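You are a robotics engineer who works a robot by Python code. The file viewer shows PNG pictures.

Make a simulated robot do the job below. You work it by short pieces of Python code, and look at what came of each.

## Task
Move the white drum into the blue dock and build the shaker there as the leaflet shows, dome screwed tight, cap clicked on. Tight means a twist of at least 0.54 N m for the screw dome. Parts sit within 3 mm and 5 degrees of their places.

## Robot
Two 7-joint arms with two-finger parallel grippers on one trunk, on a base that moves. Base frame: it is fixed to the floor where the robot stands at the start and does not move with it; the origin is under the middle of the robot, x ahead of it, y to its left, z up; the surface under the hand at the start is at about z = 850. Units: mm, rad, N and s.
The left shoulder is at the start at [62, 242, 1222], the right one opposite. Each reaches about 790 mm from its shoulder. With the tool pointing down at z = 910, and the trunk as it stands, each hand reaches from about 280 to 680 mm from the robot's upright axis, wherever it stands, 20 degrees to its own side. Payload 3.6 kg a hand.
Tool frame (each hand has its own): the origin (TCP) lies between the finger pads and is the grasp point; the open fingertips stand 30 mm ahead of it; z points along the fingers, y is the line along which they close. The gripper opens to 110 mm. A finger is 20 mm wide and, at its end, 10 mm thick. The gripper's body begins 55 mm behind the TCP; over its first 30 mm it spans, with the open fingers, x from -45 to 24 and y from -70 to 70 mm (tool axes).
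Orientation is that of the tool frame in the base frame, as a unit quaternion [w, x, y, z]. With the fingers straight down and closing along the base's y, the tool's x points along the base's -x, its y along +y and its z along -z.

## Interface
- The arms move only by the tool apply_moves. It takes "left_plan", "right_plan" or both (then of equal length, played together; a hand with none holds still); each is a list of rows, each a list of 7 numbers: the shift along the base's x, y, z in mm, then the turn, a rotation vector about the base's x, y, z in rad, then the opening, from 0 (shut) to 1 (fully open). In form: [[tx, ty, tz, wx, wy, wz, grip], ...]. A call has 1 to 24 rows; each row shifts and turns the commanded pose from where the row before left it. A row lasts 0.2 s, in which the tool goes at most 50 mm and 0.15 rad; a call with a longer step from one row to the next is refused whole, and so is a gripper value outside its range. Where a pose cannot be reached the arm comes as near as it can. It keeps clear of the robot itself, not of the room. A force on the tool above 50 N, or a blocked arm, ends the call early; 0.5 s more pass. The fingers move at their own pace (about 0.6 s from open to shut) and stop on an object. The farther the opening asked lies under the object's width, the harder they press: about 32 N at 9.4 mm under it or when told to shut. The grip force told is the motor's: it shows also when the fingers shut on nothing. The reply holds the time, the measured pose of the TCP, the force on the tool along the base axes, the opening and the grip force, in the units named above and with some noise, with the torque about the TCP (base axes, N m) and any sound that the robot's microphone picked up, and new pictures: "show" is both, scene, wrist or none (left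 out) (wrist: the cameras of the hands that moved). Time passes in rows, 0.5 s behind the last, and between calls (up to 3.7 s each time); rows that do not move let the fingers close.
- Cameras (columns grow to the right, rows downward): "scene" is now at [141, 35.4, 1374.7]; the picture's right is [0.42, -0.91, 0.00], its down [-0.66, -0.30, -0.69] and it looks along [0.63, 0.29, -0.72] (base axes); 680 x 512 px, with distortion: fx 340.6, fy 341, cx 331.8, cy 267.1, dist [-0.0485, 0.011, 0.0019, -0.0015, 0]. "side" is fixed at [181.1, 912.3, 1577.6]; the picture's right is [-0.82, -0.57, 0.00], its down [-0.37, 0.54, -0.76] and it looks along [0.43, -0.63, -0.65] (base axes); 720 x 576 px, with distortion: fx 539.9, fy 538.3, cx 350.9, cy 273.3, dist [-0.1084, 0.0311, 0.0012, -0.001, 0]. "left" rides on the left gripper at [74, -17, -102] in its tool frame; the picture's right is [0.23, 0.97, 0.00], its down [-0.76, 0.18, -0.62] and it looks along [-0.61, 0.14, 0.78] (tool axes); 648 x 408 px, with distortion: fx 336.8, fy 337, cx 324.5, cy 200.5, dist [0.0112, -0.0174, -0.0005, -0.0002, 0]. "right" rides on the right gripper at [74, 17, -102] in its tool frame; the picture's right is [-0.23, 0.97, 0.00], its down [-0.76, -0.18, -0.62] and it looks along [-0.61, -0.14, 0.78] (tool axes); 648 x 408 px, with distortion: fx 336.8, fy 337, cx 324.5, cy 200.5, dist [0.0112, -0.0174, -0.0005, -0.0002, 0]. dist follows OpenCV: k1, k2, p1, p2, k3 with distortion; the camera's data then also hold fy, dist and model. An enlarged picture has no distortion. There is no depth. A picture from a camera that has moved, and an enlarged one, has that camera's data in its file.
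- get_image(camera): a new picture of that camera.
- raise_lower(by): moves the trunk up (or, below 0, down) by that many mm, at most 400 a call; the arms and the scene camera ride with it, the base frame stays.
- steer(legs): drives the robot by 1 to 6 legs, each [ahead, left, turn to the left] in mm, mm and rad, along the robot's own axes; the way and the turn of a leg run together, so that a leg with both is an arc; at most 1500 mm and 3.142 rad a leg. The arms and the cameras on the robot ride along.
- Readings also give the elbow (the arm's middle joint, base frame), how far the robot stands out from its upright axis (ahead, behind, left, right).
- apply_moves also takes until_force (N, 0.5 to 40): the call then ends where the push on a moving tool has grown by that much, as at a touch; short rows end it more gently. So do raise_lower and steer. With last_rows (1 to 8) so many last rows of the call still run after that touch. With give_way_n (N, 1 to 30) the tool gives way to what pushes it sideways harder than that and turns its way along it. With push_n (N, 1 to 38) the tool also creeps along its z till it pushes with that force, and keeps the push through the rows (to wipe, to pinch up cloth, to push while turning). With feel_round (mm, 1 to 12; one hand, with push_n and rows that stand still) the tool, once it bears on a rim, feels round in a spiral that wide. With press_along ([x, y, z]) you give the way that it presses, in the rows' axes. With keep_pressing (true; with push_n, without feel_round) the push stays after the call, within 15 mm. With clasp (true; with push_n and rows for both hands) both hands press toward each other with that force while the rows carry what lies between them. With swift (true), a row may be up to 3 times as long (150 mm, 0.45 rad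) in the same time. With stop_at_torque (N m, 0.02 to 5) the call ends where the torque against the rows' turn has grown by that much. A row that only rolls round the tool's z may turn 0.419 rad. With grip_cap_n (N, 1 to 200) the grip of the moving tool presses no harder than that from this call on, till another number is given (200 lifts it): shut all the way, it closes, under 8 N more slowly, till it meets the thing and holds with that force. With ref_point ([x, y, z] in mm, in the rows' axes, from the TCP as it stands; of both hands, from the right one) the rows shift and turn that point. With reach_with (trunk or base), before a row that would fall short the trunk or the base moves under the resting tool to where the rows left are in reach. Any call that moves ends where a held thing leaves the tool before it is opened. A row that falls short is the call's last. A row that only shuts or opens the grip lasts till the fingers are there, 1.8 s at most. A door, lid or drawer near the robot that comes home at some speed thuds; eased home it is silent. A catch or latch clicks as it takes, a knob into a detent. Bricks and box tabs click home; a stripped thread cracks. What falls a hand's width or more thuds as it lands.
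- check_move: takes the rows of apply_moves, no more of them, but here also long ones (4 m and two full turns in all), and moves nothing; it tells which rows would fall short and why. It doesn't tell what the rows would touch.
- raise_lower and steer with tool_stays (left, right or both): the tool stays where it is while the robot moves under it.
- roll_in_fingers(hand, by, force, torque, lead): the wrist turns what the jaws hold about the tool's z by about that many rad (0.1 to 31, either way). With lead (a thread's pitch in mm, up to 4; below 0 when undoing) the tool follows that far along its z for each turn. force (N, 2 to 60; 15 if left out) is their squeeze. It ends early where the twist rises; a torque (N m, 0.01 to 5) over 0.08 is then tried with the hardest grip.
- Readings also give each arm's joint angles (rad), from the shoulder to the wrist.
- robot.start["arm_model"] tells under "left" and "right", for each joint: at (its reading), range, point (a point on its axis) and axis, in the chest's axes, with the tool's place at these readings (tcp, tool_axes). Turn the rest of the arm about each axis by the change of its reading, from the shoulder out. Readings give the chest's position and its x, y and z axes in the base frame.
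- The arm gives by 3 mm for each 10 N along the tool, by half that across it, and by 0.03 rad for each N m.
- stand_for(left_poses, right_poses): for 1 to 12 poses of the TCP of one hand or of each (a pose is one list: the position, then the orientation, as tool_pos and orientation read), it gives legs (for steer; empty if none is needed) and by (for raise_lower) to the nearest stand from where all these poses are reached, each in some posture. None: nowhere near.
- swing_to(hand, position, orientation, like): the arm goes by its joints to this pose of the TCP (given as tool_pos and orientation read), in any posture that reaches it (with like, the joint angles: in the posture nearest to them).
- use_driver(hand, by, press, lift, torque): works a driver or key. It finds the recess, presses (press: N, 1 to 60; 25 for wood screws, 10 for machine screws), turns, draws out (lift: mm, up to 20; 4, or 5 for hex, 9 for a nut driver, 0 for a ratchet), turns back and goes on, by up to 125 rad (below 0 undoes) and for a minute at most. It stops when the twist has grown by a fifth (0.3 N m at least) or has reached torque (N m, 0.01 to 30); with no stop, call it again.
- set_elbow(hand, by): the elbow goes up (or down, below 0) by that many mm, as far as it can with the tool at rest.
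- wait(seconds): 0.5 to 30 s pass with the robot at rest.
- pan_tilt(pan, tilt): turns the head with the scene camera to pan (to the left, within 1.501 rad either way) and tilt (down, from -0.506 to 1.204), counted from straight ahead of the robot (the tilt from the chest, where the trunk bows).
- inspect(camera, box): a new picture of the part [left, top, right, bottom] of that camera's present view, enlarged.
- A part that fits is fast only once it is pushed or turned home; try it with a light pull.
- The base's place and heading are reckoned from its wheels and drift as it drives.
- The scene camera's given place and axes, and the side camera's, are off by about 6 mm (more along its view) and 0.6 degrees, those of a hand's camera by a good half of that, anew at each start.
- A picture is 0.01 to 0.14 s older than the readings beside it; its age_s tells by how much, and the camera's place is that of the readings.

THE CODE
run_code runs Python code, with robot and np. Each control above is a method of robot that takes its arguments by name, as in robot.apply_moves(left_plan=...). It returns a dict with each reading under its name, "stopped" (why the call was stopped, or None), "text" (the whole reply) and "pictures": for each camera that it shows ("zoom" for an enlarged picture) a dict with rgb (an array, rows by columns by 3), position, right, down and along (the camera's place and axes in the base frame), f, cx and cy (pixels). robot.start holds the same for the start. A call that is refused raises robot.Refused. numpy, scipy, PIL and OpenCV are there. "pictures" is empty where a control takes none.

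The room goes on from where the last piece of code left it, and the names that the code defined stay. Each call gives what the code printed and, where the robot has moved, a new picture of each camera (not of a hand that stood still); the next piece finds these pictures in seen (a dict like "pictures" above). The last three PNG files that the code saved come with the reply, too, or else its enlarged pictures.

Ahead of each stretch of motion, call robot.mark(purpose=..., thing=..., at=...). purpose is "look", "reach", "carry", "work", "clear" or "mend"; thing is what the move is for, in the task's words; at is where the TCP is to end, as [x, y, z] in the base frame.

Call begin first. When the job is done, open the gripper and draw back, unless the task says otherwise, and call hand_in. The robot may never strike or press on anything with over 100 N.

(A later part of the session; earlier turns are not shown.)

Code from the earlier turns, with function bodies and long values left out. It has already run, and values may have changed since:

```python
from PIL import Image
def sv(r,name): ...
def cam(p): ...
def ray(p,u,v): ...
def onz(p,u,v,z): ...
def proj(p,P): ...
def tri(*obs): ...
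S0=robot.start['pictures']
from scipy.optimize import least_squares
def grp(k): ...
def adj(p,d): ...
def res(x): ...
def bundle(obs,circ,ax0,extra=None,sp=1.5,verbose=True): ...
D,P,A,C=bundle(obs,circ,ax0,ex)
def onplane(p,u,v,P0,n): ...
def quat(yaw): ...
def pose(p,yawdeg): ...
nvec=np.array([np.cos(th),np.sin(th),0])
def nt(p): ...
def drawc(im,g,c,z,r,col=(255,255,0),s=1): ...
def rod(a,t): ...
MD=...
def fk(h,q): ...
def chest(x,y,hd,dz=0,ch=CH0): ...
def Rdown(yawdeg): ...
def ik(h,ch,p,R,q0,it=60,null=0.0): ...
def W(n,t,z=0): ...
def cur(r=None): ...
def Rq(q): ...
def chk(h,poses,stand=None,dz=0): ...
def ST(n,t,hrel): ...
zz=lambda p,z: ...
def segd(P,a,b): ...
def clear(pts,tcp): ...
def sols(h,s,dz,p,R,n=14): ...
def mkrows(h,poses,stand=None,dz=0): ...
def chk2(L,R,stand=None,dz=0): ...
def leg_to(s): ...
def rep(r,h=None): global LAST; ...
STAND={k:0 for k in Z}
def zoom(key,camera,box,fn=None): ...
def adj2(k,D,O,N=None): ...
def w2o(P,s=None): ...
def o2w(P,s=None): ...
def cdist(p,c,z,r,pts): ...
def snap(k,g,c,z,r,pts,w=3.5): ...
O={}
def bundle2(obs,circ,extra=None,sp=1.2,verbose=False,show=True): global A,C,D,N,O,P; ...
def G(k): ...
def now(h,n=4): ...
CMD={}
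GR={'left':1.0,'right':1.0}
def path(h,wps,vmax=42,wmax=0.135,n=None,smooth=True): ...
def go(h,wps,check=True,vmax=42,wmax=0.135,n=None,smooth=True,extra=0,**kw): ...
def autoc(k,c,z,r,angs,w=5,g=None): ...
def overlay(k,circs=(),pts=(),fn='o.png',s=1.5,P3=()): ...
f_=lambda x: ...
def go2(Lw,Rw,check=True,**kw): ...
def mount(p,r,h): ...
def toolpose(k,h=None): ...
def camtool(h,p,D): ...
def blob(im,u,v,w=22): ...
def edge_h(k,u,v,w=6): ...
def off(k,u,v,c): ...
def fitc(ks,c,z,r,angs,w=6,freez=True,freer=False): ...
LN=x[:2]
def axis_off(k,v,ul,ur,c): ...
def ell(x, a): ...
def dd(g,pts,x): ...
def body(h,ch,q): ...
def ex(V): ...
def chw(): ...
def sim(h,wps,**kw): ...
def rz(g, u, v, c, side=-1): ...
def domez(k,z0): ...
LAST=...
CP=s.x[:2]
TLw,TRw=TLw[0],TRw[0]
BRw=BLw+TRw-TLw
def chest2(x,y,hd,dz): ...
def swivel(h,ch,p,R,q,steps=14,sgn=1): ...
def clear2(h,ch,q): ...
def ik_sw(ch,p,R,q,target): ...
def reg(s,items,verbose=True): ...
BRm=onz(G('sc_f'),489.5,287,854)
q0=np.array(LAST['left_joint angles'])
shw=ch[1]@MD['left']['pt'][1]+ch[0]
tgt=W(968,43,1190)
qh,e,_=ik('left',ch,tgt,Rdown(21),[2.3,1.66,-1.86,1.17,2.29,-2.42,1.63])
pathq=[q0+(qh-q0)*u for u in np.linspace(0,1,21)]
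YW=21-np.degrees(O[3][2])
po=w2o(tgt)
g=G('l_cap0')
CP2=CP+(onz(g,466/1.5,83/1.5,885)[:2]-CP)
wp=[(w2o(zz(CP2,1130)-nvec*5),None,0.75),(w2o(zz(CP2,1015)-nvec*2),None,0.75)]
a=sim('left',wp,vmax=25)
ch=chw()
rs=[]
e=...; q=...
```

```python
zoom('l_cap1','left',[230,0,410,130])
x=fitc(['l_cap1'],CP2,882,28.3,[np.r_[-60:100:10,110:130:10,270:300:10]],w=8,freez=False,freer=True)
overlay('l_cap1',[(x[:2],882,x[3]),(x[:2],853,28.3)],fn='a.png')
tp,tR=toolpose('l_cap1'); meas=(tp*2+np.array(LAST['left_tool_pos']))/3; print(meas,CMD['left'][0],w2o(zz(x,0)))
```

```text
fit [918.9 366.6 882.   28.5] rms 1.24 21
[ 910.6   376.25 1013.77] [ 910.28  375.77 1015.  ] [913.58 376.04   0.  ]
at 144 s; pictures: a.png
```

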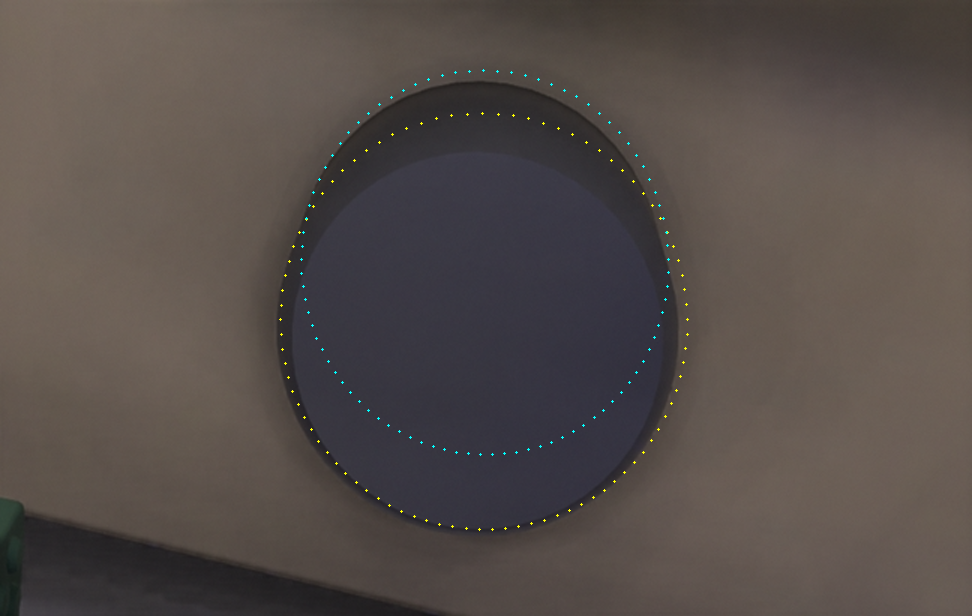

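```python
g=G('l_cap1')
top=snap('l_cap1',g,CP2,886,25.6,np.array([(293,335),(478,152),(665,330),(478,526),(345,210),(610,208)])/1.5,w=3)
bot=snap('l_cap1',g,CP2,853,28,np.array([(478,82),(380,112),(580,115),(335,158),(630,172)])/1.5,w=3)
s=least_squares(lambda x:np.r_[cdist(g,x[:2],x[2],x[3],top),cdist(g,x[:2],853,x[4],bot),(x[4]-28.1)*3],[*CP2,886,25.6,28],loss='soft_l1'); print(s.x,s.fun.round(1)); CP3=s.x[:2]; CAPH=s.x[2]-853
CMD['left']=(meas,CMD['left'][1])
p1=w2o(zz(CP3-nvec[:2]*0.5,897))
wp=[(zz(p1,960),None,0.7),(p1,None,0.68)]
a=sim('left',wp,vmax=18)
r=go('left',wp,vmax=18); print(clear2('left',chw(),np.array(LAST['left_joint angles'])))
zoom('si_reach2','side',[120,80,360,300],'b.png')
if not r['stopped']:
    r=robot.apply_moves(left_plan=[[0,0,0,0,0,0,0.0]]); GR['left']=0.0; rep(r,'left'); ZG=r['left_tool_pos'][2]
    zoom('l_caph0','left',[180,50,470,260],'a.png')
```

```text
[920.43 366.57 885.1   25.78  28.18] [ 0.2  0.1 -0.2 -0.   0.1 -0.1 -0.2 -0.2  0.1  0.   0.4  0.2]
rows 8 leaf 30.0 part 3.0 wall 17.0 drum 120.0 err 0.0 q [ 1.33  1.35 -2.17  0.77  2.56 -1.09  0.73]
t 146.3 stopped: None
left [914.7, 373.8, 898.4] yaw 21.8 z [-0.003, 0.004, -1.0] F [0.5, -0.3, 0.3] T [-0.02, 0.02, -0.01] gap 75.4 grip 0.1 elb [669.1, 373.3, 1246.0] q [1.297, 1.356, -2.103, 0.787, 2.513, -1.101, 0.761]
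  > left joints allow a turn about the tool's z of: [3.84, -2.269]
base [187.1, 104.0, -0.844] chest [199.3, 85.4, 1289.6]
(30, 3, 18, 120, 1244)
t 147.3 stopped: None
left [914.8, 373.6, 898.1] yaw 21.8 z [-0.003, 0.006, -1.0] F [0.6, -0.8, 1.1] T [-0.01, -0.02, -0.02] gap 54.9 grip 31.9 elb [669.1, 373.3, 1246.0] q [1.295, 1.354, -2.101, 0.785, 2.513, -1.103, 0.761]
  > left_mean force: [-0.04, 0.23, -0.15]
  > right_mean force: [-0.13, -0.31, -0.1]
  > left joints allow a turn about the tool's z of: [3.84, -2.269]
base [187.1, 104.0, -0.844] chest [199.4, 85.4, 1289.6]
at 147 s; pictures: scene, left, side, b.png, a.png
```

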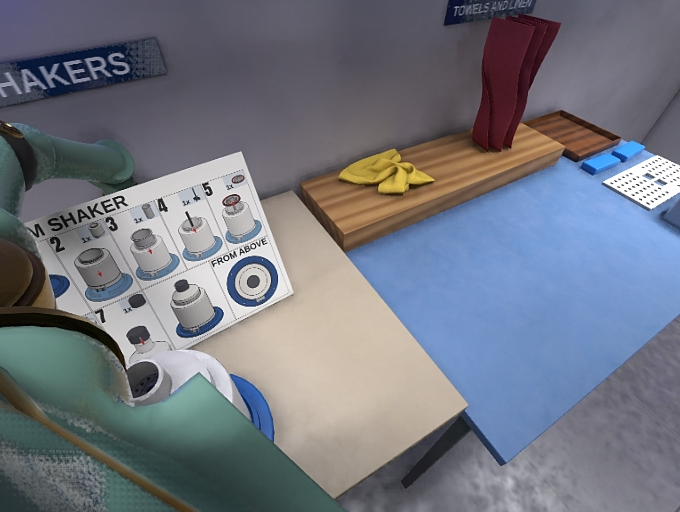

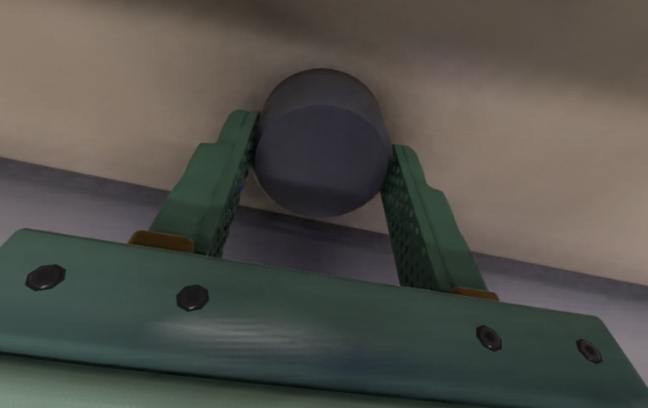

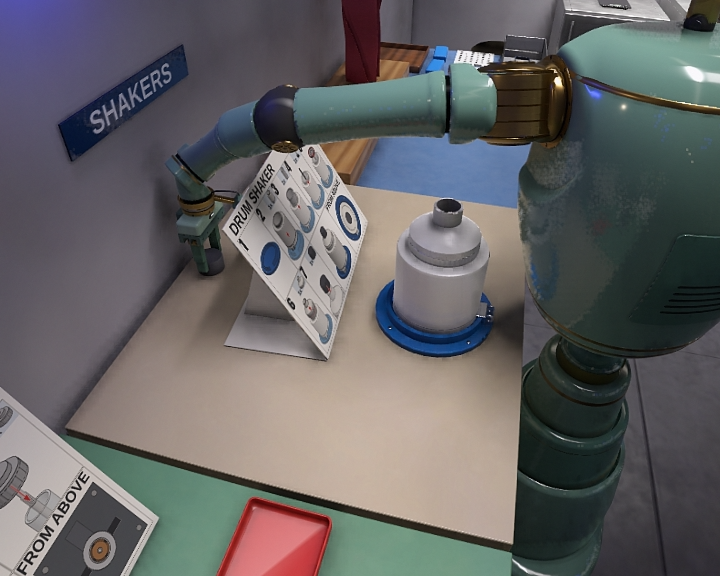

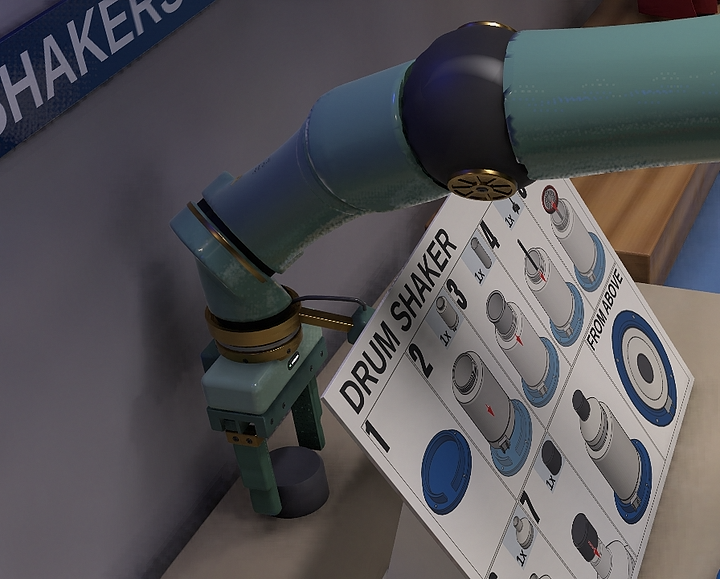

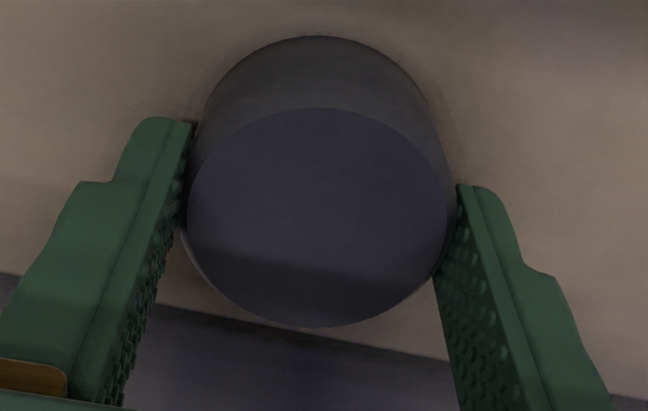

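```python
ch=chw(); q=np.array(LAST['left_joint angles'])
CH3=(np.array([np.linalg.norm(np.array(LAST['chest position'][:2])-LAST['robot x, y, heading'][:2]),0,LAST['chest position'][2]]),rod([0,0,1],-LAST['robot x, y, heading'][2])@np.array(LAST['chest axes']).T)
bw=o2w([187.1,104,0]); s3w=np.array([bw[0],bw[1],-0.844+O[3][2]])
for p in [zz(CP3,z) for z in (950,1000,1050,1100,1150)]+[W(950,40,1195),W(880,20,1200),W(800,-10,1195),W(740,-30,1185)]:
    q,e,_=ik('left',ch,p,Rdown(21),q); print(nt(p),p[2],q.round(2),clear2('left',ch,q),round(e,3))
pm=p
for s4n in [(185,110,-25),(170,90,-20)]:
    s4=np.array(ST(*s4n)); qq=q.copy()
    for u in np.linspace(0,1,21):
        c_=chest(*(s3w*(1-u)+s4*u),0,CH3); qq,e,_=ik('left',c_,pm,Rdown(21),qq)
        if round(u*20)%5==0: print('  ',round(u,2),qq.round(2),clear2('left',c_,qq),round(e,3))
    for p in [W(620,20,1170),zz(LN,1150),zz(LN,1112)]:
        qq,e,_=ik('left',c_,p,Rdown(0),qq); print('  ->',qq.round(2),clear2('left',c_,qq),round(e,3))
```

```text
[990.  40.] 950.0 [ 1.54  1.49 -2.1   0.94  2.32 -1.26  0.92] (59, 8, 17, 128, 1268) 0.0
[990.  40.] 1000.0 [ 1.71  1.58 -2.02  1.03  2.2  -1.47  1.07] (41, 8, 17, 131, 1277) 0.0
[990.  40.] 1050.0 [ 1.82  1.63 -1.91  1.08  2.16 -1.71  1.2 ] (55, 8, 17, 132, 1281) 0.0
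[990.  40.] 1100.0 [ 1.9   1.64 -1.79  1.1   2.17 -1.95  1.32] (91, 8, 17, 133, 1284) 0.0
[990.  40.] 1150.0 [ 1.96  1.62 -1.67  1.08  2.22 -2.19  1.44] (133, 1, 17, 134, 1290) 0.0
[950.  40.] 1195.0 [ 2.02  1.7  -1.54  1.31  2.42 -2.53  1.81] (108, 9, 57, 134, 1285) 0.0
[880.  20.] 1200.0 [ 1.97  1.8  -1.49  1.67  2.61 -2.61  2.15] (59, 9, 127, 133, 1277) 0.0
[800. -10.] 1195.0 [ 1.91  1.84 -1.46  1.99  2.68 -2.53  2.41] (59, 9, 207, 134, 1277) 0.0
[740. -30.] 1185.0 [ 1.9   1.82 -1.46  2.21  2.67 -2.43  2.56] (101, 9, 262, 134, 1279) 0.0
   0.0 [ 1.89  1.82 -1.46  2.22  2.67 -2.43  2.57] (101, 9, 260, 134, 1279) 0.0
   0.25 [ 1.88  1.43 -1.54  2.03  2.53 -2.25  2.47] (101, 9, 257, 158, 1307) 0.0
   0.5 [ 1.82  1.05 -1.53  1.79  2.46 -2.17  2.36] (101, 9, 267, 189, 1322) 0.0
   0.75 [ 1.77  0.67 -1.49  1.49  2.41 -2.16  2.23] (101, 9, 267, 216, 1325) 0.0
   1.0 [ 1.74  0.27 -1.45  1.08  2.35 -2.17  2.05] (101, 9, 267, 222, 1324) 0.0
  -> [ 1.72  0.51 -1.44  1.79  2.41 -2.13  2.13] (184, 9, 357, 226, 1314) 0.0
  -> [ 1.74  0.55 -1.48  2.21  2.38 -2.    2.43] (236, 0, 368, 192, 1318) 0.0
  -> [ 1.63  0.55 -1.51  2.22  2.25 -1.98  2.42] (215, 0, 367, 155, 1287) 0.0
   0.0 [ 1.89  1.82 -1.46  2.22  2.67 -2.43  2.57] (101, 9, 260, 134, 1279) 0.0
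   0.25 [ 1.88  1.41 -1.54  2.01  2.53 -2.24  2.44] (101, 9, 261, 159, 1308) 0.0
   0.5 [ 1.81  1.   -1.52  1.74  2.45 -2.17  2.31] (101, 9, 267, 191, 1322) 0.0
   0.75 [ 1.76  0.6  -1.48  1.4   2.4  -2.16  2.15] (101, 9, 267, 214, 1324) 0.0
   1.0 [ 1.74  0.15 -1.43  0.91  2.32 -2.18  1.91] (101, 9, 267, 210, 1323) 0.0
  -> [ 1.7   0.45 -1.42  1.71  2.4  -2.15  2.03] (184, 9, 373, 222, 1311) 0.0
  -> [ 1.72  0.53 -1.47  2.15  2.38 -2.03  2.32] (259, 1, 402, 192, 1313) 0.0
  -> [ 1.61  0.54 -1.49  2.17  2.25 -2.01  2.31] (238, 1, 401, 154, 1282) 0.0
at 147 s; pictures: none, as the robot has not moved
```

```python
SPo=w2o(zz(LN,0))
robot.mark(purpose='carry',thing='cap',at=[float(SPo[0]),float(SPo[1]),1112])
p1=CMD['left'][0]
wp=[(zz(p1,1000),None,None),(zz(p1-nvec*3,1130),None,None),(w2o(W(935,35,1198)),None,None),(w2o(W(820,20,1200)),None,None),(w2o(W(735,10,1190)),None,None)]
a=sim('left',wp,vmax=36); print(a[:,0])
r=go('left',wp,vmax=36)
if r and not r['stopped'] and r['left_finger_gap']>50:
    s4=ST(180,105,-24); p=w2o([s4[0],s4[1],0]); s4o=(p[0],p[1],s4[2]-O[3][2]); lg=leg_to(s4o); print(lg)
    r=rep(robot.steer(legs=[lg],tool_stays='left')); stand=4; O[4]=O[3].copy()
    zoom('sc_reg4','scene',[300,250,560,512],'a.png')
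```

```text
rows 16 leaf 39.0 part 3.0 wall 17.0 drum 123.0 err 0.0 q [ 1.8   1.96 -1.33  2.26  2.72 -2.44  2.5 ]
[ 39.  56.  45.  42.  56.  81. 109. 122. 108.  88.  64.  50.  55.  73.
  93. 106.]
t 150.9 stopped: None
left [686.2, 257.4, 1192.9] yaw 21.8 z [-0.001, 0.004, -1.0] F [0.3, 0.3, -0.8] T [0.01, 0.01, -0.01] gap 54.9 grip 32.1 elb [545.0, 500.7, 1311.2] q [1.525, 1.984, -1.136, 2.262, 2.627, -2.251, 2.351]
  > left joints allow a turn about the tool's z of: [5.585, -1.571]
base [187.1, 104.0, -0.844] chest [199.1, 85.5, 1289.8]
[-75.33420677892191, 25.56239074376009, 0.7758458688200685]
t 157.7 stopped: None
left [689.2, 252.4, 1191.1] yaw 21.4 z [0.004, 0.001, -1.0] F [0.0, 0.2, 0.8] T [0.0, -0.01, -0.04] gap 54.9 grip 31.8 elb [501.5, 447.2, 1280.5] q [1.564, 0.328, -1.105, 1.227, 2.363, -2.557, 2.316]
right [449.0, -190.7, 1198.3] yaw 170.0 z [0.0, 0.004, -1.0] F [0.2, -0.2, 0.5] T [-0.01, -0.03, 0.02] gap 44.1 grip 0.1 elb [250.9, -383.3, 1301.1] q [1.627, 1.265, -1.196, 2.187, -2.246, 2.372, 0.159]
base [127.2, 157.0, -0.076] chest [153.3, 157.5, 1291.4]
at 158 s; pictures: scene, right, left, side, a.png
```

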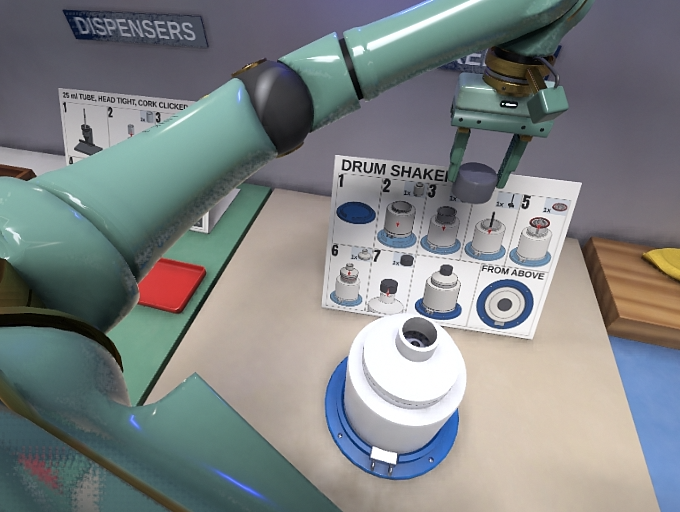

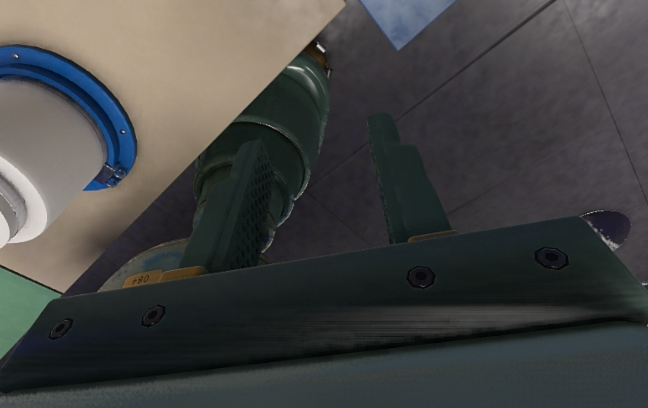

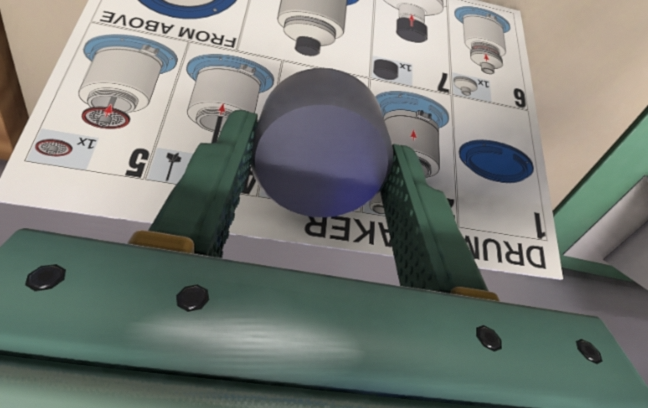

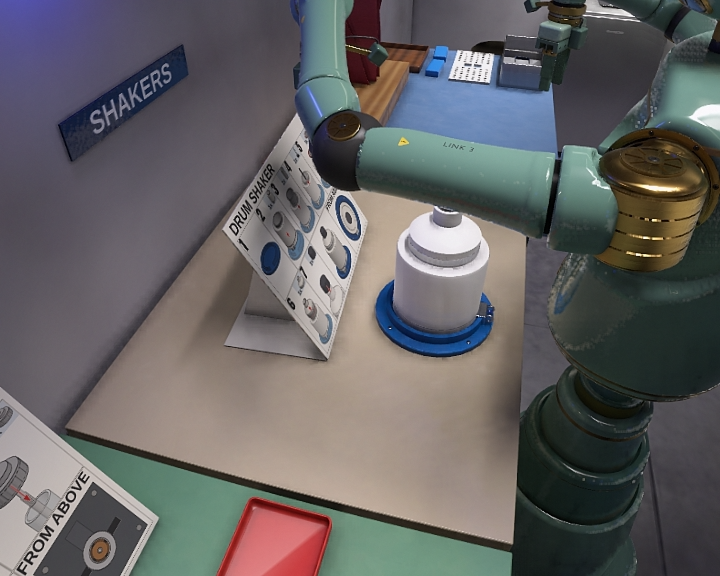

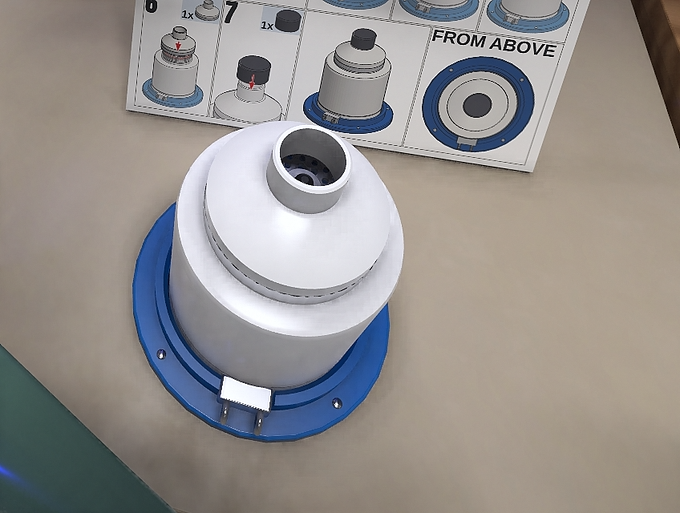

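```python
reg(4,[('sc_reg4',337,403,P['A']),('sc_reg4',161,354,P['B']),('sc_reg4',127,110,P['leafBL']),('sc_reg4',533,171,BRm)])
zoom('sc_sp4','scene',[365,300,470,400])
x=fitc(['si_done'],LN,1095,20,[np.r_[0:360:15]],w=8,freez=True)
x=fitc(['si_done','sc_sp4'],LN,x[2],20,[np.r_[0:360:15]]*2,w=7,freez=True)
x=fitc(['si_done','sc_sp4'],x[:2],x[2],20,[np.r_[0:360:15]]*2,w=3,freez=True); SP=x[:3]
overlay('sc_sp4',[(SP[:2],SP[2],20),(SP[:2],SP[2]-53.5,60.9)],fn='b.png',s=1); overlay('si_done',[(SP[:2],SP[2],20),(SP[:2],SP[2]-53.5,60.9)],fn='c.png',s=1)
tp,tR=toolpose('l_caph0'); g=G('l_caph0')
STAND['l_caph0']=3
top=snap('l_caph0',g,CP3,885,25.8,[(188,205),(240,127),(320,107),(400,130),(447,215),(400,300),(320,326),(240,300)],w=4)
s=least_squares(lambda x:cdist(g,x[:2],x[2],25.78,top),[*CP3,885],loss='soft_l1'); capt=tR.T@(w2o(s.x,3)-tp); print('cap top in tool',capt.round(1),s.fun.round(1))
CMD['left']=(np.array(LAST['left_tool_pos']),Rq(LAST['left_orientation']))
R1=Rdown(10); p1=w2o(zz(SP,SP[2]+10+45))-R1@[capt[0],capt[1],0]
if abs(SP[2]-1095)<5 and np.linalg.norm(SP[:2]-LN)<3:
    r=go('left',[(zz(p1*0.7+CMD['left'][0]*0.3,1172),Rdown(13),None),(p1,R1,None)],vmax=36)
    zoom('sc_cap4','scene',[360,270,480,400],'a.png'); zoom('l_cap4','left',[180,0,470,230],'d.png'); zoom('si_cap4','side',[405,160,495,250],'e.png')
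```

```text
odo 4 [ 1.3 -0.5] -0.44 [ 0.1 -0.7  0.2  0.2 -3.3 -0.2  0.5  0.6 -0.2  0.4  0.3]
fit [ 468.4  223.5 1096.    20. ] rms 0.09 26
fit [ 468.7  222.7 1095.5   20. ] rms 0.19 39
fit [ 468.7  222.7 1095.5   20. ] rms 0.24 31
cap top in tool [-0.9  0.1 13.6] [ 0.8 -0.1  0.  -0.3  0.   0.4  0.2 -4.4]
t 160.2 stopped: None
left [464.7, 221.3, 1150.3] yaw 10.0 z [0.002, 0.004, -1.0] F [-0.8, -0.1, 0.2] T [0.02, -0.01, 0.0] gap 54.9 grip 32.3 elb [484.6, 508.5, 1295.6] q [1.641, 0.532, -1.395, 2.19, 2.407, -2.128, 2.651]
  > left joints allow a turn about the tool's z of: [6.109, -1.571]
base [127.2, 157.0, -0.076] chest [152.6, 156.7, 1292.8]
at 160 s; pictures: scene, left, side, a.png, d.png, e.png
```

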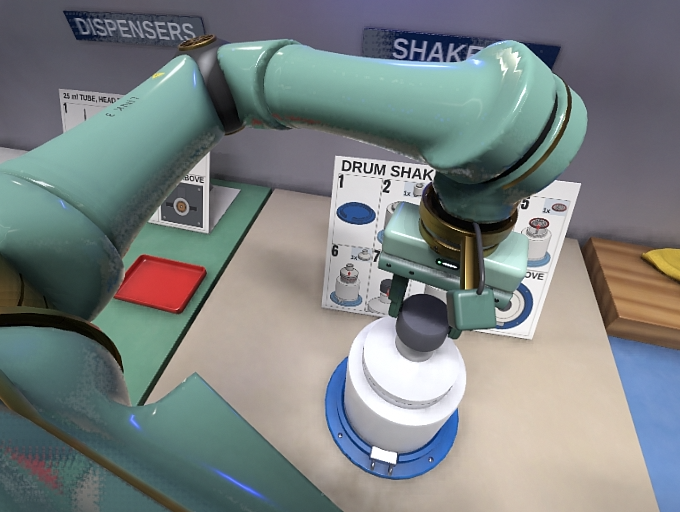

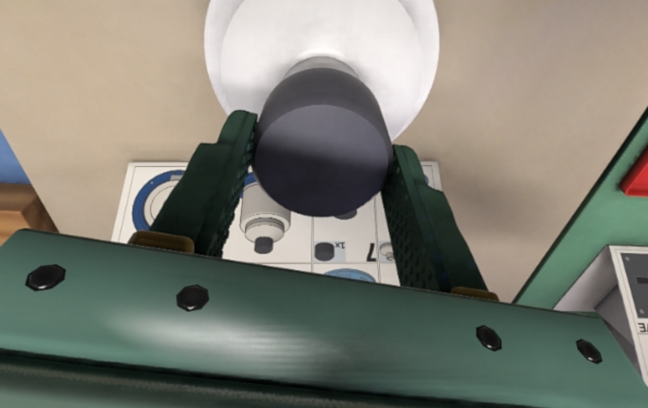

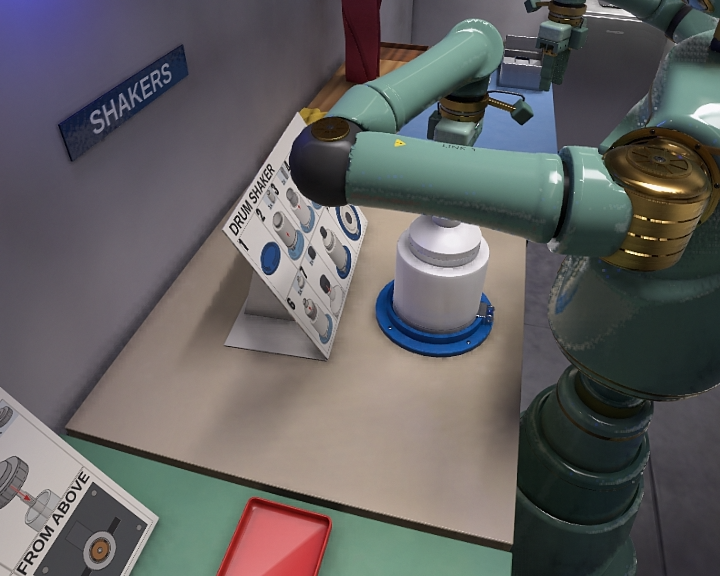

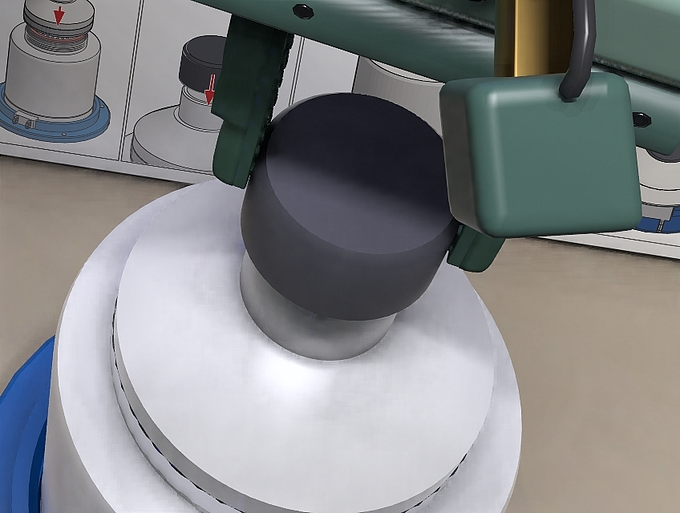

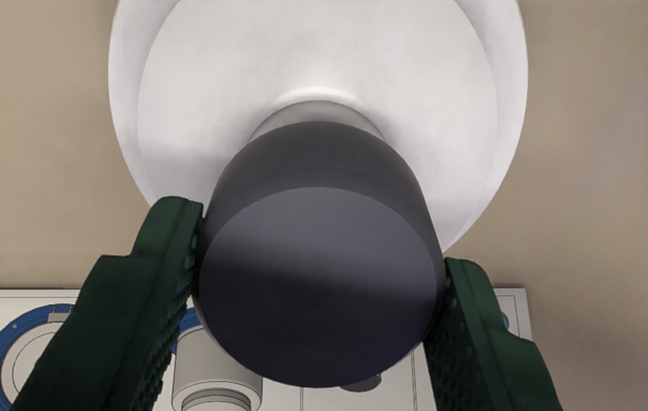

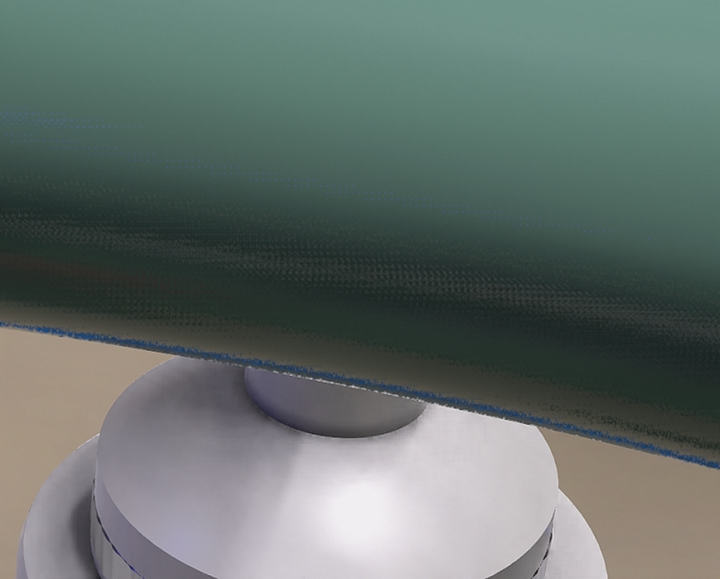

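```python
zc=LAST['left_tool_pos'][2]-45.1; zf=SP[2]-27.7
def fitp(k,pts,z,r,c0,w=3):
    g=G(k); pts=snap(k,g,c0,z,r,pts,w=w); s=least_squares(lambda x:cdist(g,x,z,r,pts),c0,loss='soft_l1'); print(k,z,r,s.x.round(1),s.fun.round(1)); return s.x
c0=SP[:2]
a=fitp('sc_cap4',[(241,220),(255,267),(295,305),(350,321),(400,311)],zc,28.2,c0)
a2=fitp('sc_cap4',[(266,158),(290,218),(360,253),(420,248),(345,93),(290,110),(410,113)],zc+32.1,25.78,c0)
b=fitp('sc_cap4',[(241,285),(262,330),(320,360),(365,352),(392,325)],zf,23.4,c0)
c_=fitp('l_cap4',[(230,163),(270,132),(320,121),(370,133),(410,170)],zc,28.2,c0)
c2=fitp('l_cap4',[(200,270),(245,207),(320,187),(395,210),(436,280),(320,387),(235,355)],zc+32.1,25.78,c0)
d=fitp('l_cap4',[(258,128),(285,107),(318,100),(355,109),(380,133)],zf,23.4,c0)
d2=fitp('l_cap4',[(139,120),(150,50),(175,5),(460,12),(488,70),(498,130),(150,185)],SP[2]-53.5,60.9,c0)
d3=fitp('l_cap4',[(108,70),(116,10),(125,160),(528,70),(520,10),(510,160),(470,225)],1011.3,78.7,c0)
print('scene cap-spout',(a+a2)/2-b,'left',(c_+c2)/2-(d+d2+d3)/3)
```

```text
sc_cap4 1105.2 28.2 [466.1 222.8] [ 0.2 -0.  -0.  -0.2  0.3]
sc_cap4 1137.3 25.78 [466.2 222.9] [0.1 0.2 0.8 1.1 1.  0.7 1. ]
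sc_cap4 1067.7572582631888 23.4 [467.6 222.6] [ 2.   0.  -0.6  0.2  1.3]
l_cap4 1105.2 28.2 [467.1 222.6] [-0.1 -0.1  0.5 -0.2 -0.1]
l_cap4 1137.3 25.78 [466.9 222.7] [ 0.7 -0.1  0.2 -0.4  0.1  0.7 -2.7]
l_cap4 1067.7572582631888 23.4 [468.  222.7] [ 0.9 -0.1 -0.7 -0.2  0.9]
l_cap4 1041.9572582631888 60.9 [469. 223.] [ 0.  -0.  -0.2  0.4  0.1 -0.   1. ]
l_cap4 1011.3 78.7 [468.3 222.8] [-0.6  0.3  0.  -0.4  0.2 -0.   0.1]
scene cap-spout [-1.44  0.28] left [-1.46 -0.17]
at 160 s; pictures: none, as the robot has not moved
```

```python
p0,R0=CMD['left']; p1=p0+[1.45,0,-4]
r=go('left',[(p1,None,None),(zz(p1,1107),None,None)],vmax=4,smooth=False,until_force=6)
zoom('sc_cap5','scene',[360,280,480,400],'a.png'); zoom('l_cap5','left',[180,0,470,230],'d.png');
```

```text
t 162.9 stopped: stopped in row 11 (left hand): the force on the tool changed by as much as was asked; the commanded pose now lies on the row's line, as far along as the tool got
left [465.0, 222.3, 1116.0] yaw 10.1 z [-0.001, 0.006, -1.0] F [-0.8, -0.7, -1.4] T [0.05, 0.02, 0.07] gap 54.5 grip 31.9 elb [480.9, 505.4, 1266.5] q [1.536, 0.534, -1.408, 2.199, 2.293, -2.126, 2.644]
  > left joints allow a turn about the tool's z of: [6.109, -1.396]
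  > heard: snap
  > stopped in row 11 (left hand): the force on the tool changed by as much as was asked; the commanded pose now lies on the row's line, as far along as the tool got
base [127.2, 157.0, -0.076] chest [152.5, 155.9, 1291.7]
at 163 s; pictures: scene, left, side, a.png, d.png
```

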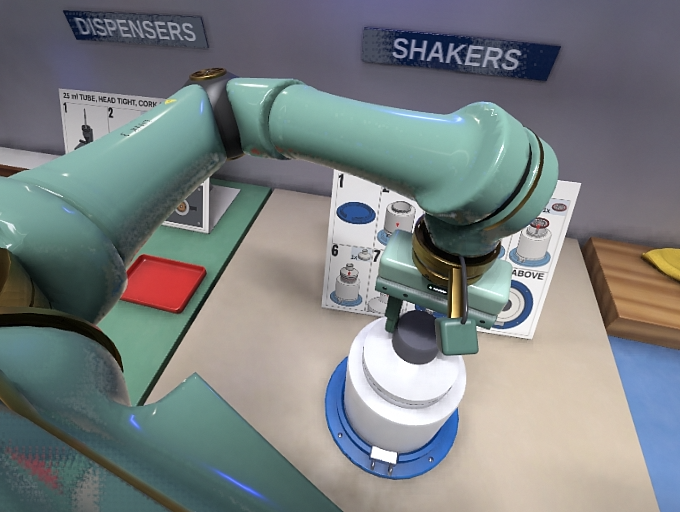

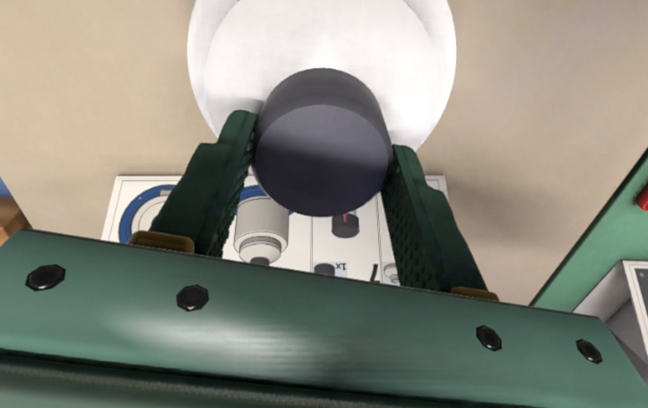

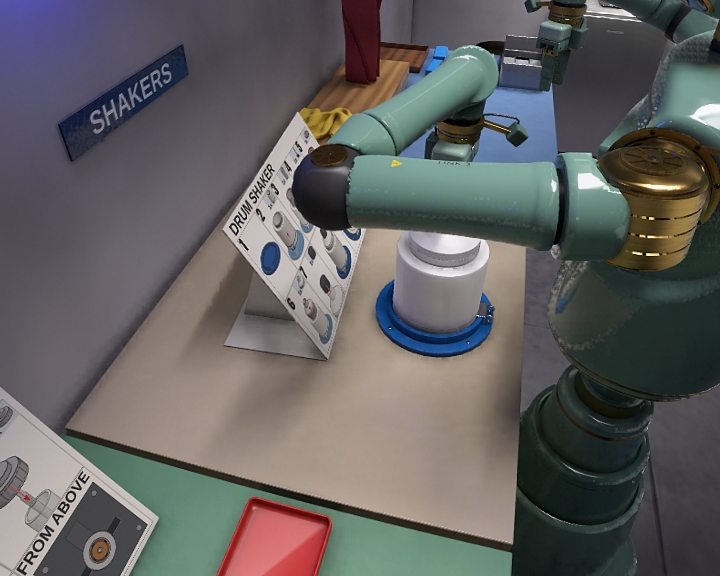

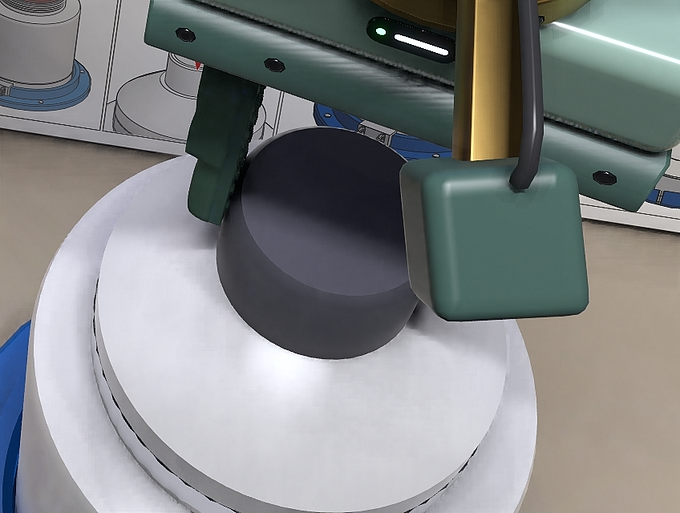

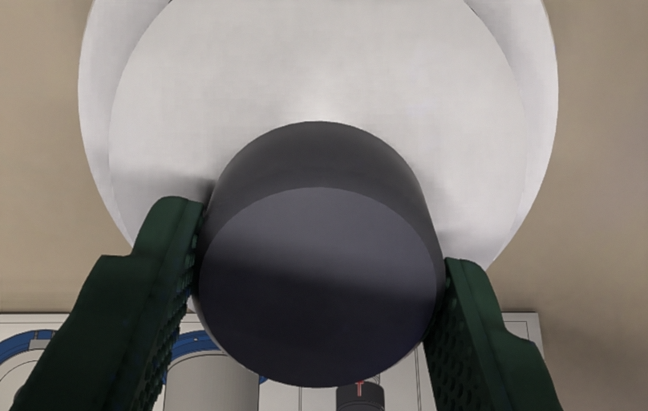

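```python
robot.mark(purpose='work',thing='cap',at=[465,222.3,1115])
r=rep(robot.apply_moves(left_plan=[[0,0,0,0,0,0,0]]*4,push_n=15),'left'); zp=r['left_tool_pos'][2]; fz=r['left_contact_force'][2]
up=max(0,fz)*0.3+1.2
r=rep(robot.apply_moves(left_plan=[[0,0,up/3,0,0,0,0]]*3+[[0,0,0,0,0,0,0]]*2),'left')
zoom('sc_cap6','scene',[360,280,480,400],'a.png'); zoom('l_cap6','left',[180,0,470,230],'d.png');
```

```text
t 163.9 stopped: None
left [464.9, 222.5, 1115.8] yaw 10.2 z [0.002, 0.0, -1.0] F [-1.9, -1.9, 14.4] T [0.0, -0.01, 0.1] gap 54.5 grip 31.4 elb [481.3, 508.8, 1264.9] q [1.534, 0.539, -1.407, 2.201, 2.285, -2.121, 2.639]
  > left_mean force: [-1.68, -2.13, 12.85]
  > right_mean force: [0.26, -0.12, -0.03]
  > left joints allow a turn about the tool's z of: [6.109, -1.396]
base [127.2, 157.0, -0.076] chest [151.8, 156.0, 1292.4]
t 165.0 stopped: None
left [465.2, 222.8, 1116.0] yaw 10.1 z [0.0, 0.0, -1.0] F [-1.5, -2.5, -2.2] T [-0.16, -0.01, 0.1] gap 54.5 grip 31.6 elb [482.5, 507.8, 1266.4] q [1.538, 0.541, -1.408, 2.203, 2.286, -2.115, 2.635]
  > left_mean force: [-1.39, -2.74, -1.16]
  > right_mean force: [-0.12, 0.21, -0.18]
  > left joints allow a turn about the tool's z of: [6.109, -1.396]
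base [127.2, 157.0, -0.076] chest [151.9, 156.5, 1292.4]
at 165 s; pictures: scene, side, a.png, d.png
```

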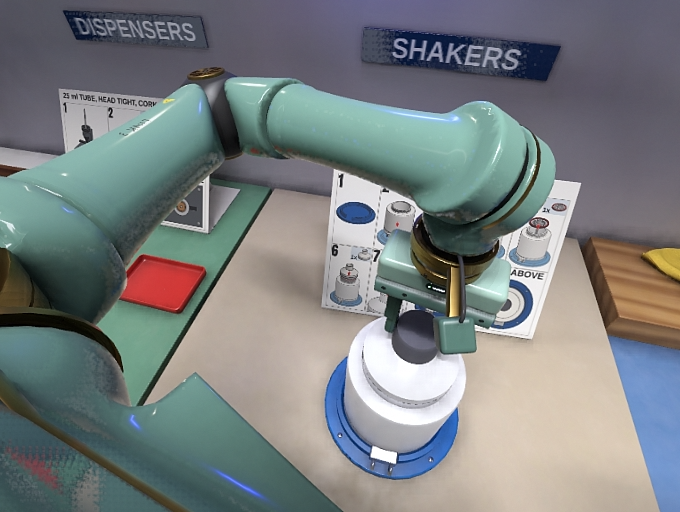

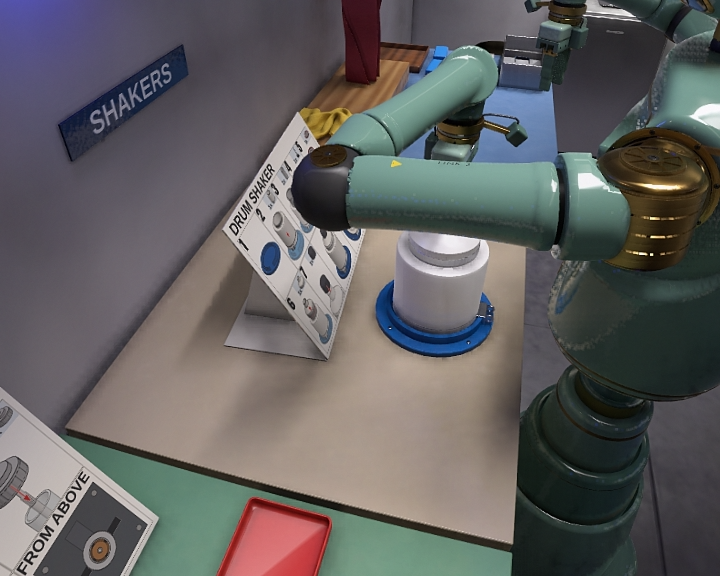

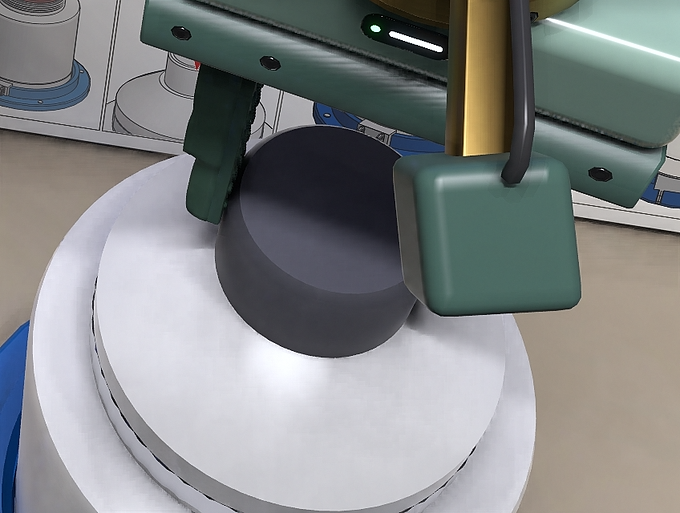

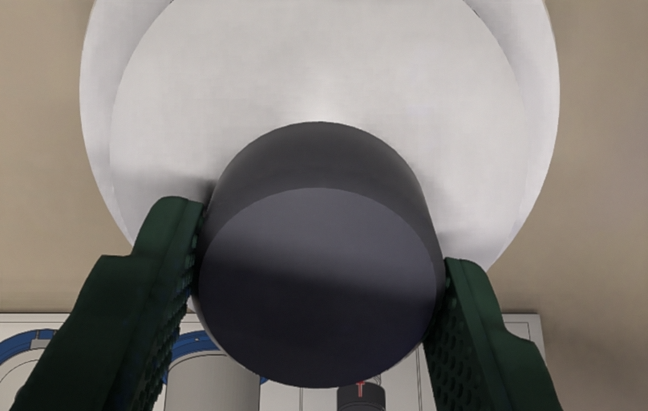

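```python
robot.mark(purpose='clear',thing='cap',at=[float(v) for v in w2o(W(620,330,1200))])
p0=np.array(LAST['left_tool_pos']); CMD['left']=(p0,Rq(LAST['left_orientation'])); GR['left']=0.85
rows,end=path('left',[(p0+[0,0,55],None,0.9),(w2o(W(540,150,1200)),None,1.0),(w2o(W(620,330,1200)),None,1.0)])
rows=[[0,0,0,0,0,0,0.85]]+rows
print(robot.check_move(left_plan=rows)['text'])
r=rep(robot.apply_moves(left_plan=rows))
zoom('sc_fin','scene',[310,285,490,490],'a.png'); zoom('si_fin','side',[365,180,505,365],'b.png');
```

```text
every row is in reach
t 168.3 stopped: None
left [472.0, 520.2, 1198.7] yaw 10.1 z [0.0, 0.0, -1.0] F [-0.5, 0.2, -0.4] T [0.02, -0.01, 0.01] gap 109.9 grip 0.1 elb [262.9, 701.0, 1301.1] q [1.738, 1.506, -1.3, 2.211, 2.684, -2.361, 1.876]
right [448.7, -191.3, 1198.0] yaw 170.0 z [0.0, 0.004, -1.0] F [-0.4, -0.3, -0.5] T [0.01, 0.03, -0.01] gap 44.1 grip 0.0 elb [251.6, -384.0, 1298.4] q [1.63, 1.265, -1.196, 2.187, -2.246, 2.375, 0.157]
  > left joints allow a turn about the tool's z of: [4.887, -1.047]
base [127.2, 157.0, -0.076] chest [153.8, 156.8, 1291.4]
at 168 s; pictures: scene, left, side, a.png, b.png
```

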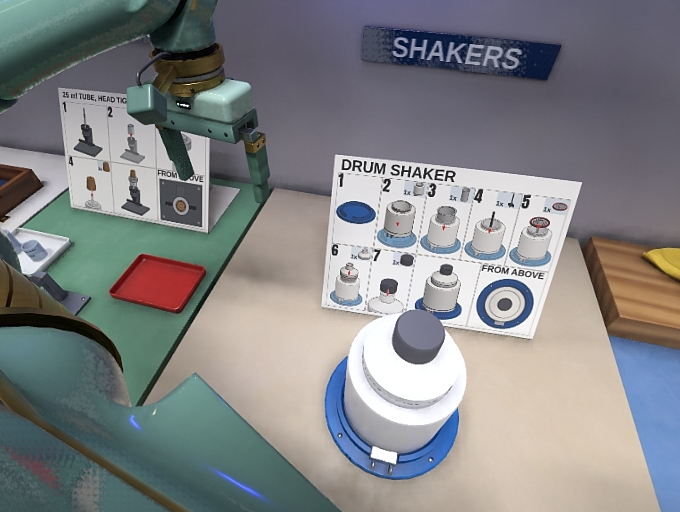

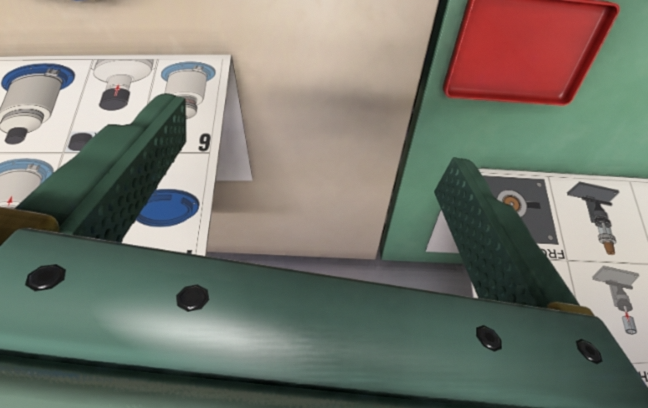

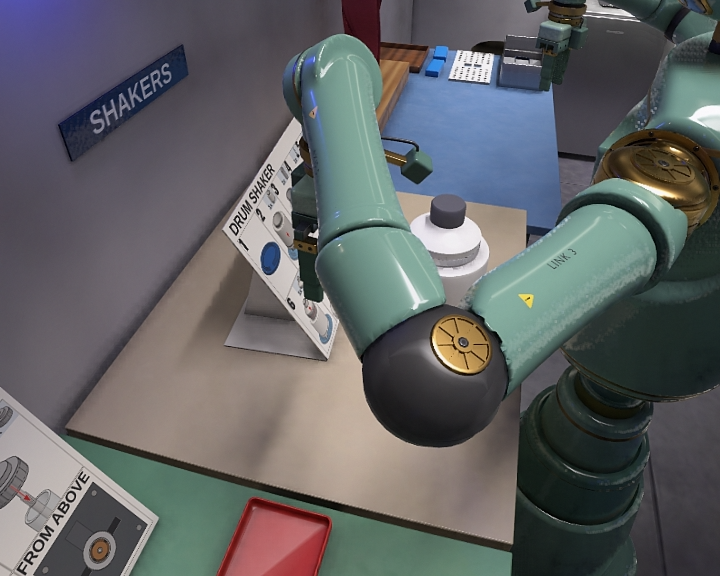

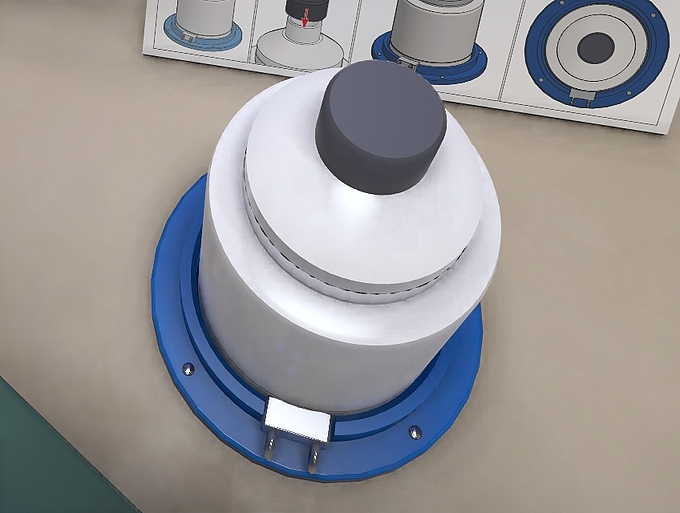

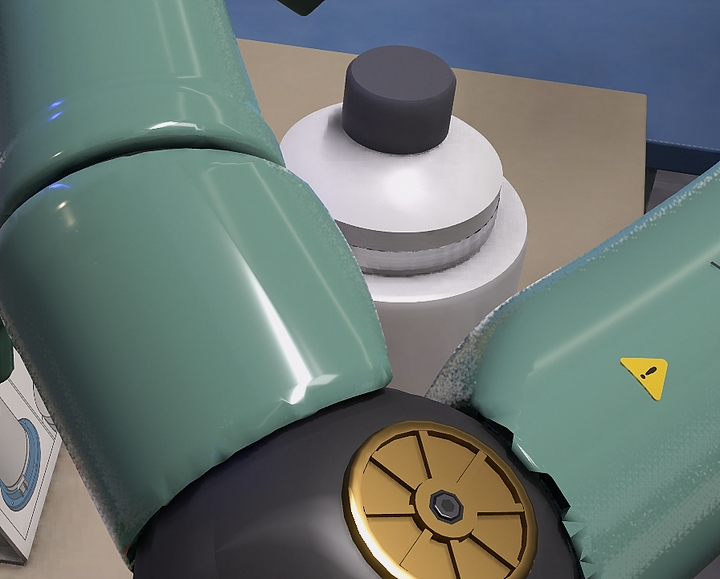

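```python
x=fitc(['sc_fin','si_fin'],SP[:2],1103,25.78,[np.r_[0:360:15]]*2,w=4,freez=True)
y=fitc(['sc_fin','si_fin'],SP[:2],1071,28.2,[np.r_[130:260:10],np.r_[40:180:10]],w=4,freez=True)
d=fitc(['sc_fin'],SP[:2],1011.3,78.7,[np.r_[100:300:8]],w=4,freez=False); print('dock centre',A['dock'])
g=G('sc_fin'); a=onz(g,265,424,884); b=onz(g,327,441,884); dd_=a-b; m=(a+b)/2
print('lug',np.degrees(np.arctan2(dd_[1],dd_[0]))+90,np.degrees(np.arctan2(m[1]-d[1],m[0]-d[0]))+360,'gap 199.3')
s=robot.get_image(camera='side')['pictures']['side']['rgb']
Image.fromarray(np.hstack([S0['side']['rgb'][100:576,0:340],s[100:576,0:340]])).save('a.png')
overlay('sc_fin',[(x[:2],x[2],25.78),(y[:2],y[2],28.2),(d[:2],1011.3,78.7)],fn='b.png')
robot.mark(purpose='clear',thing='white drum',at=[float(v) for v in LAST['right_tool_pos']])
r=rep(robot.apply_moves(right_plan=[[0,0,0,0,0,0,1.0]]),'right')
```

```text
fit [ 468.8  223.1 1101.3   25.8] rms 0.96 39
fit [ 468.7  223.1 1068.3   28.2] rms 0.12 20
fit [ 468.4  223.1 1011.3   78.7] rms 0.1 26
dock centre [469.56 223.81]
lug 199.63373437012228 198.2747113895642 gap 199.3
t 169.2 stopped: None
right [448.0, -190.6, 1198.4] yaw 170.0 z [0.0, 0.004, -1.0] F [0.0, -0.5, 0.3] T [0.01, -0.02, -0.01] gap 109.9 grip 0.0 elb [251.1, -381.9, 1298.3] q [1.63, 1.264, -1.196, 2.189, -2.246, 2.377, 0.159]
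  > left_mean force: [-0.01, 0.06, -0.12]
  > right_mean force: [0.05, 0.03, 0.06]
  > right joints allow a turn about the tool's z of: [3.142, -3.316]
base [127.2, 157.0, -0.076] chest [153.8, 156.8, 1291.3]
at 169 s; pictures: scene, right, side, a.png, b.png
```

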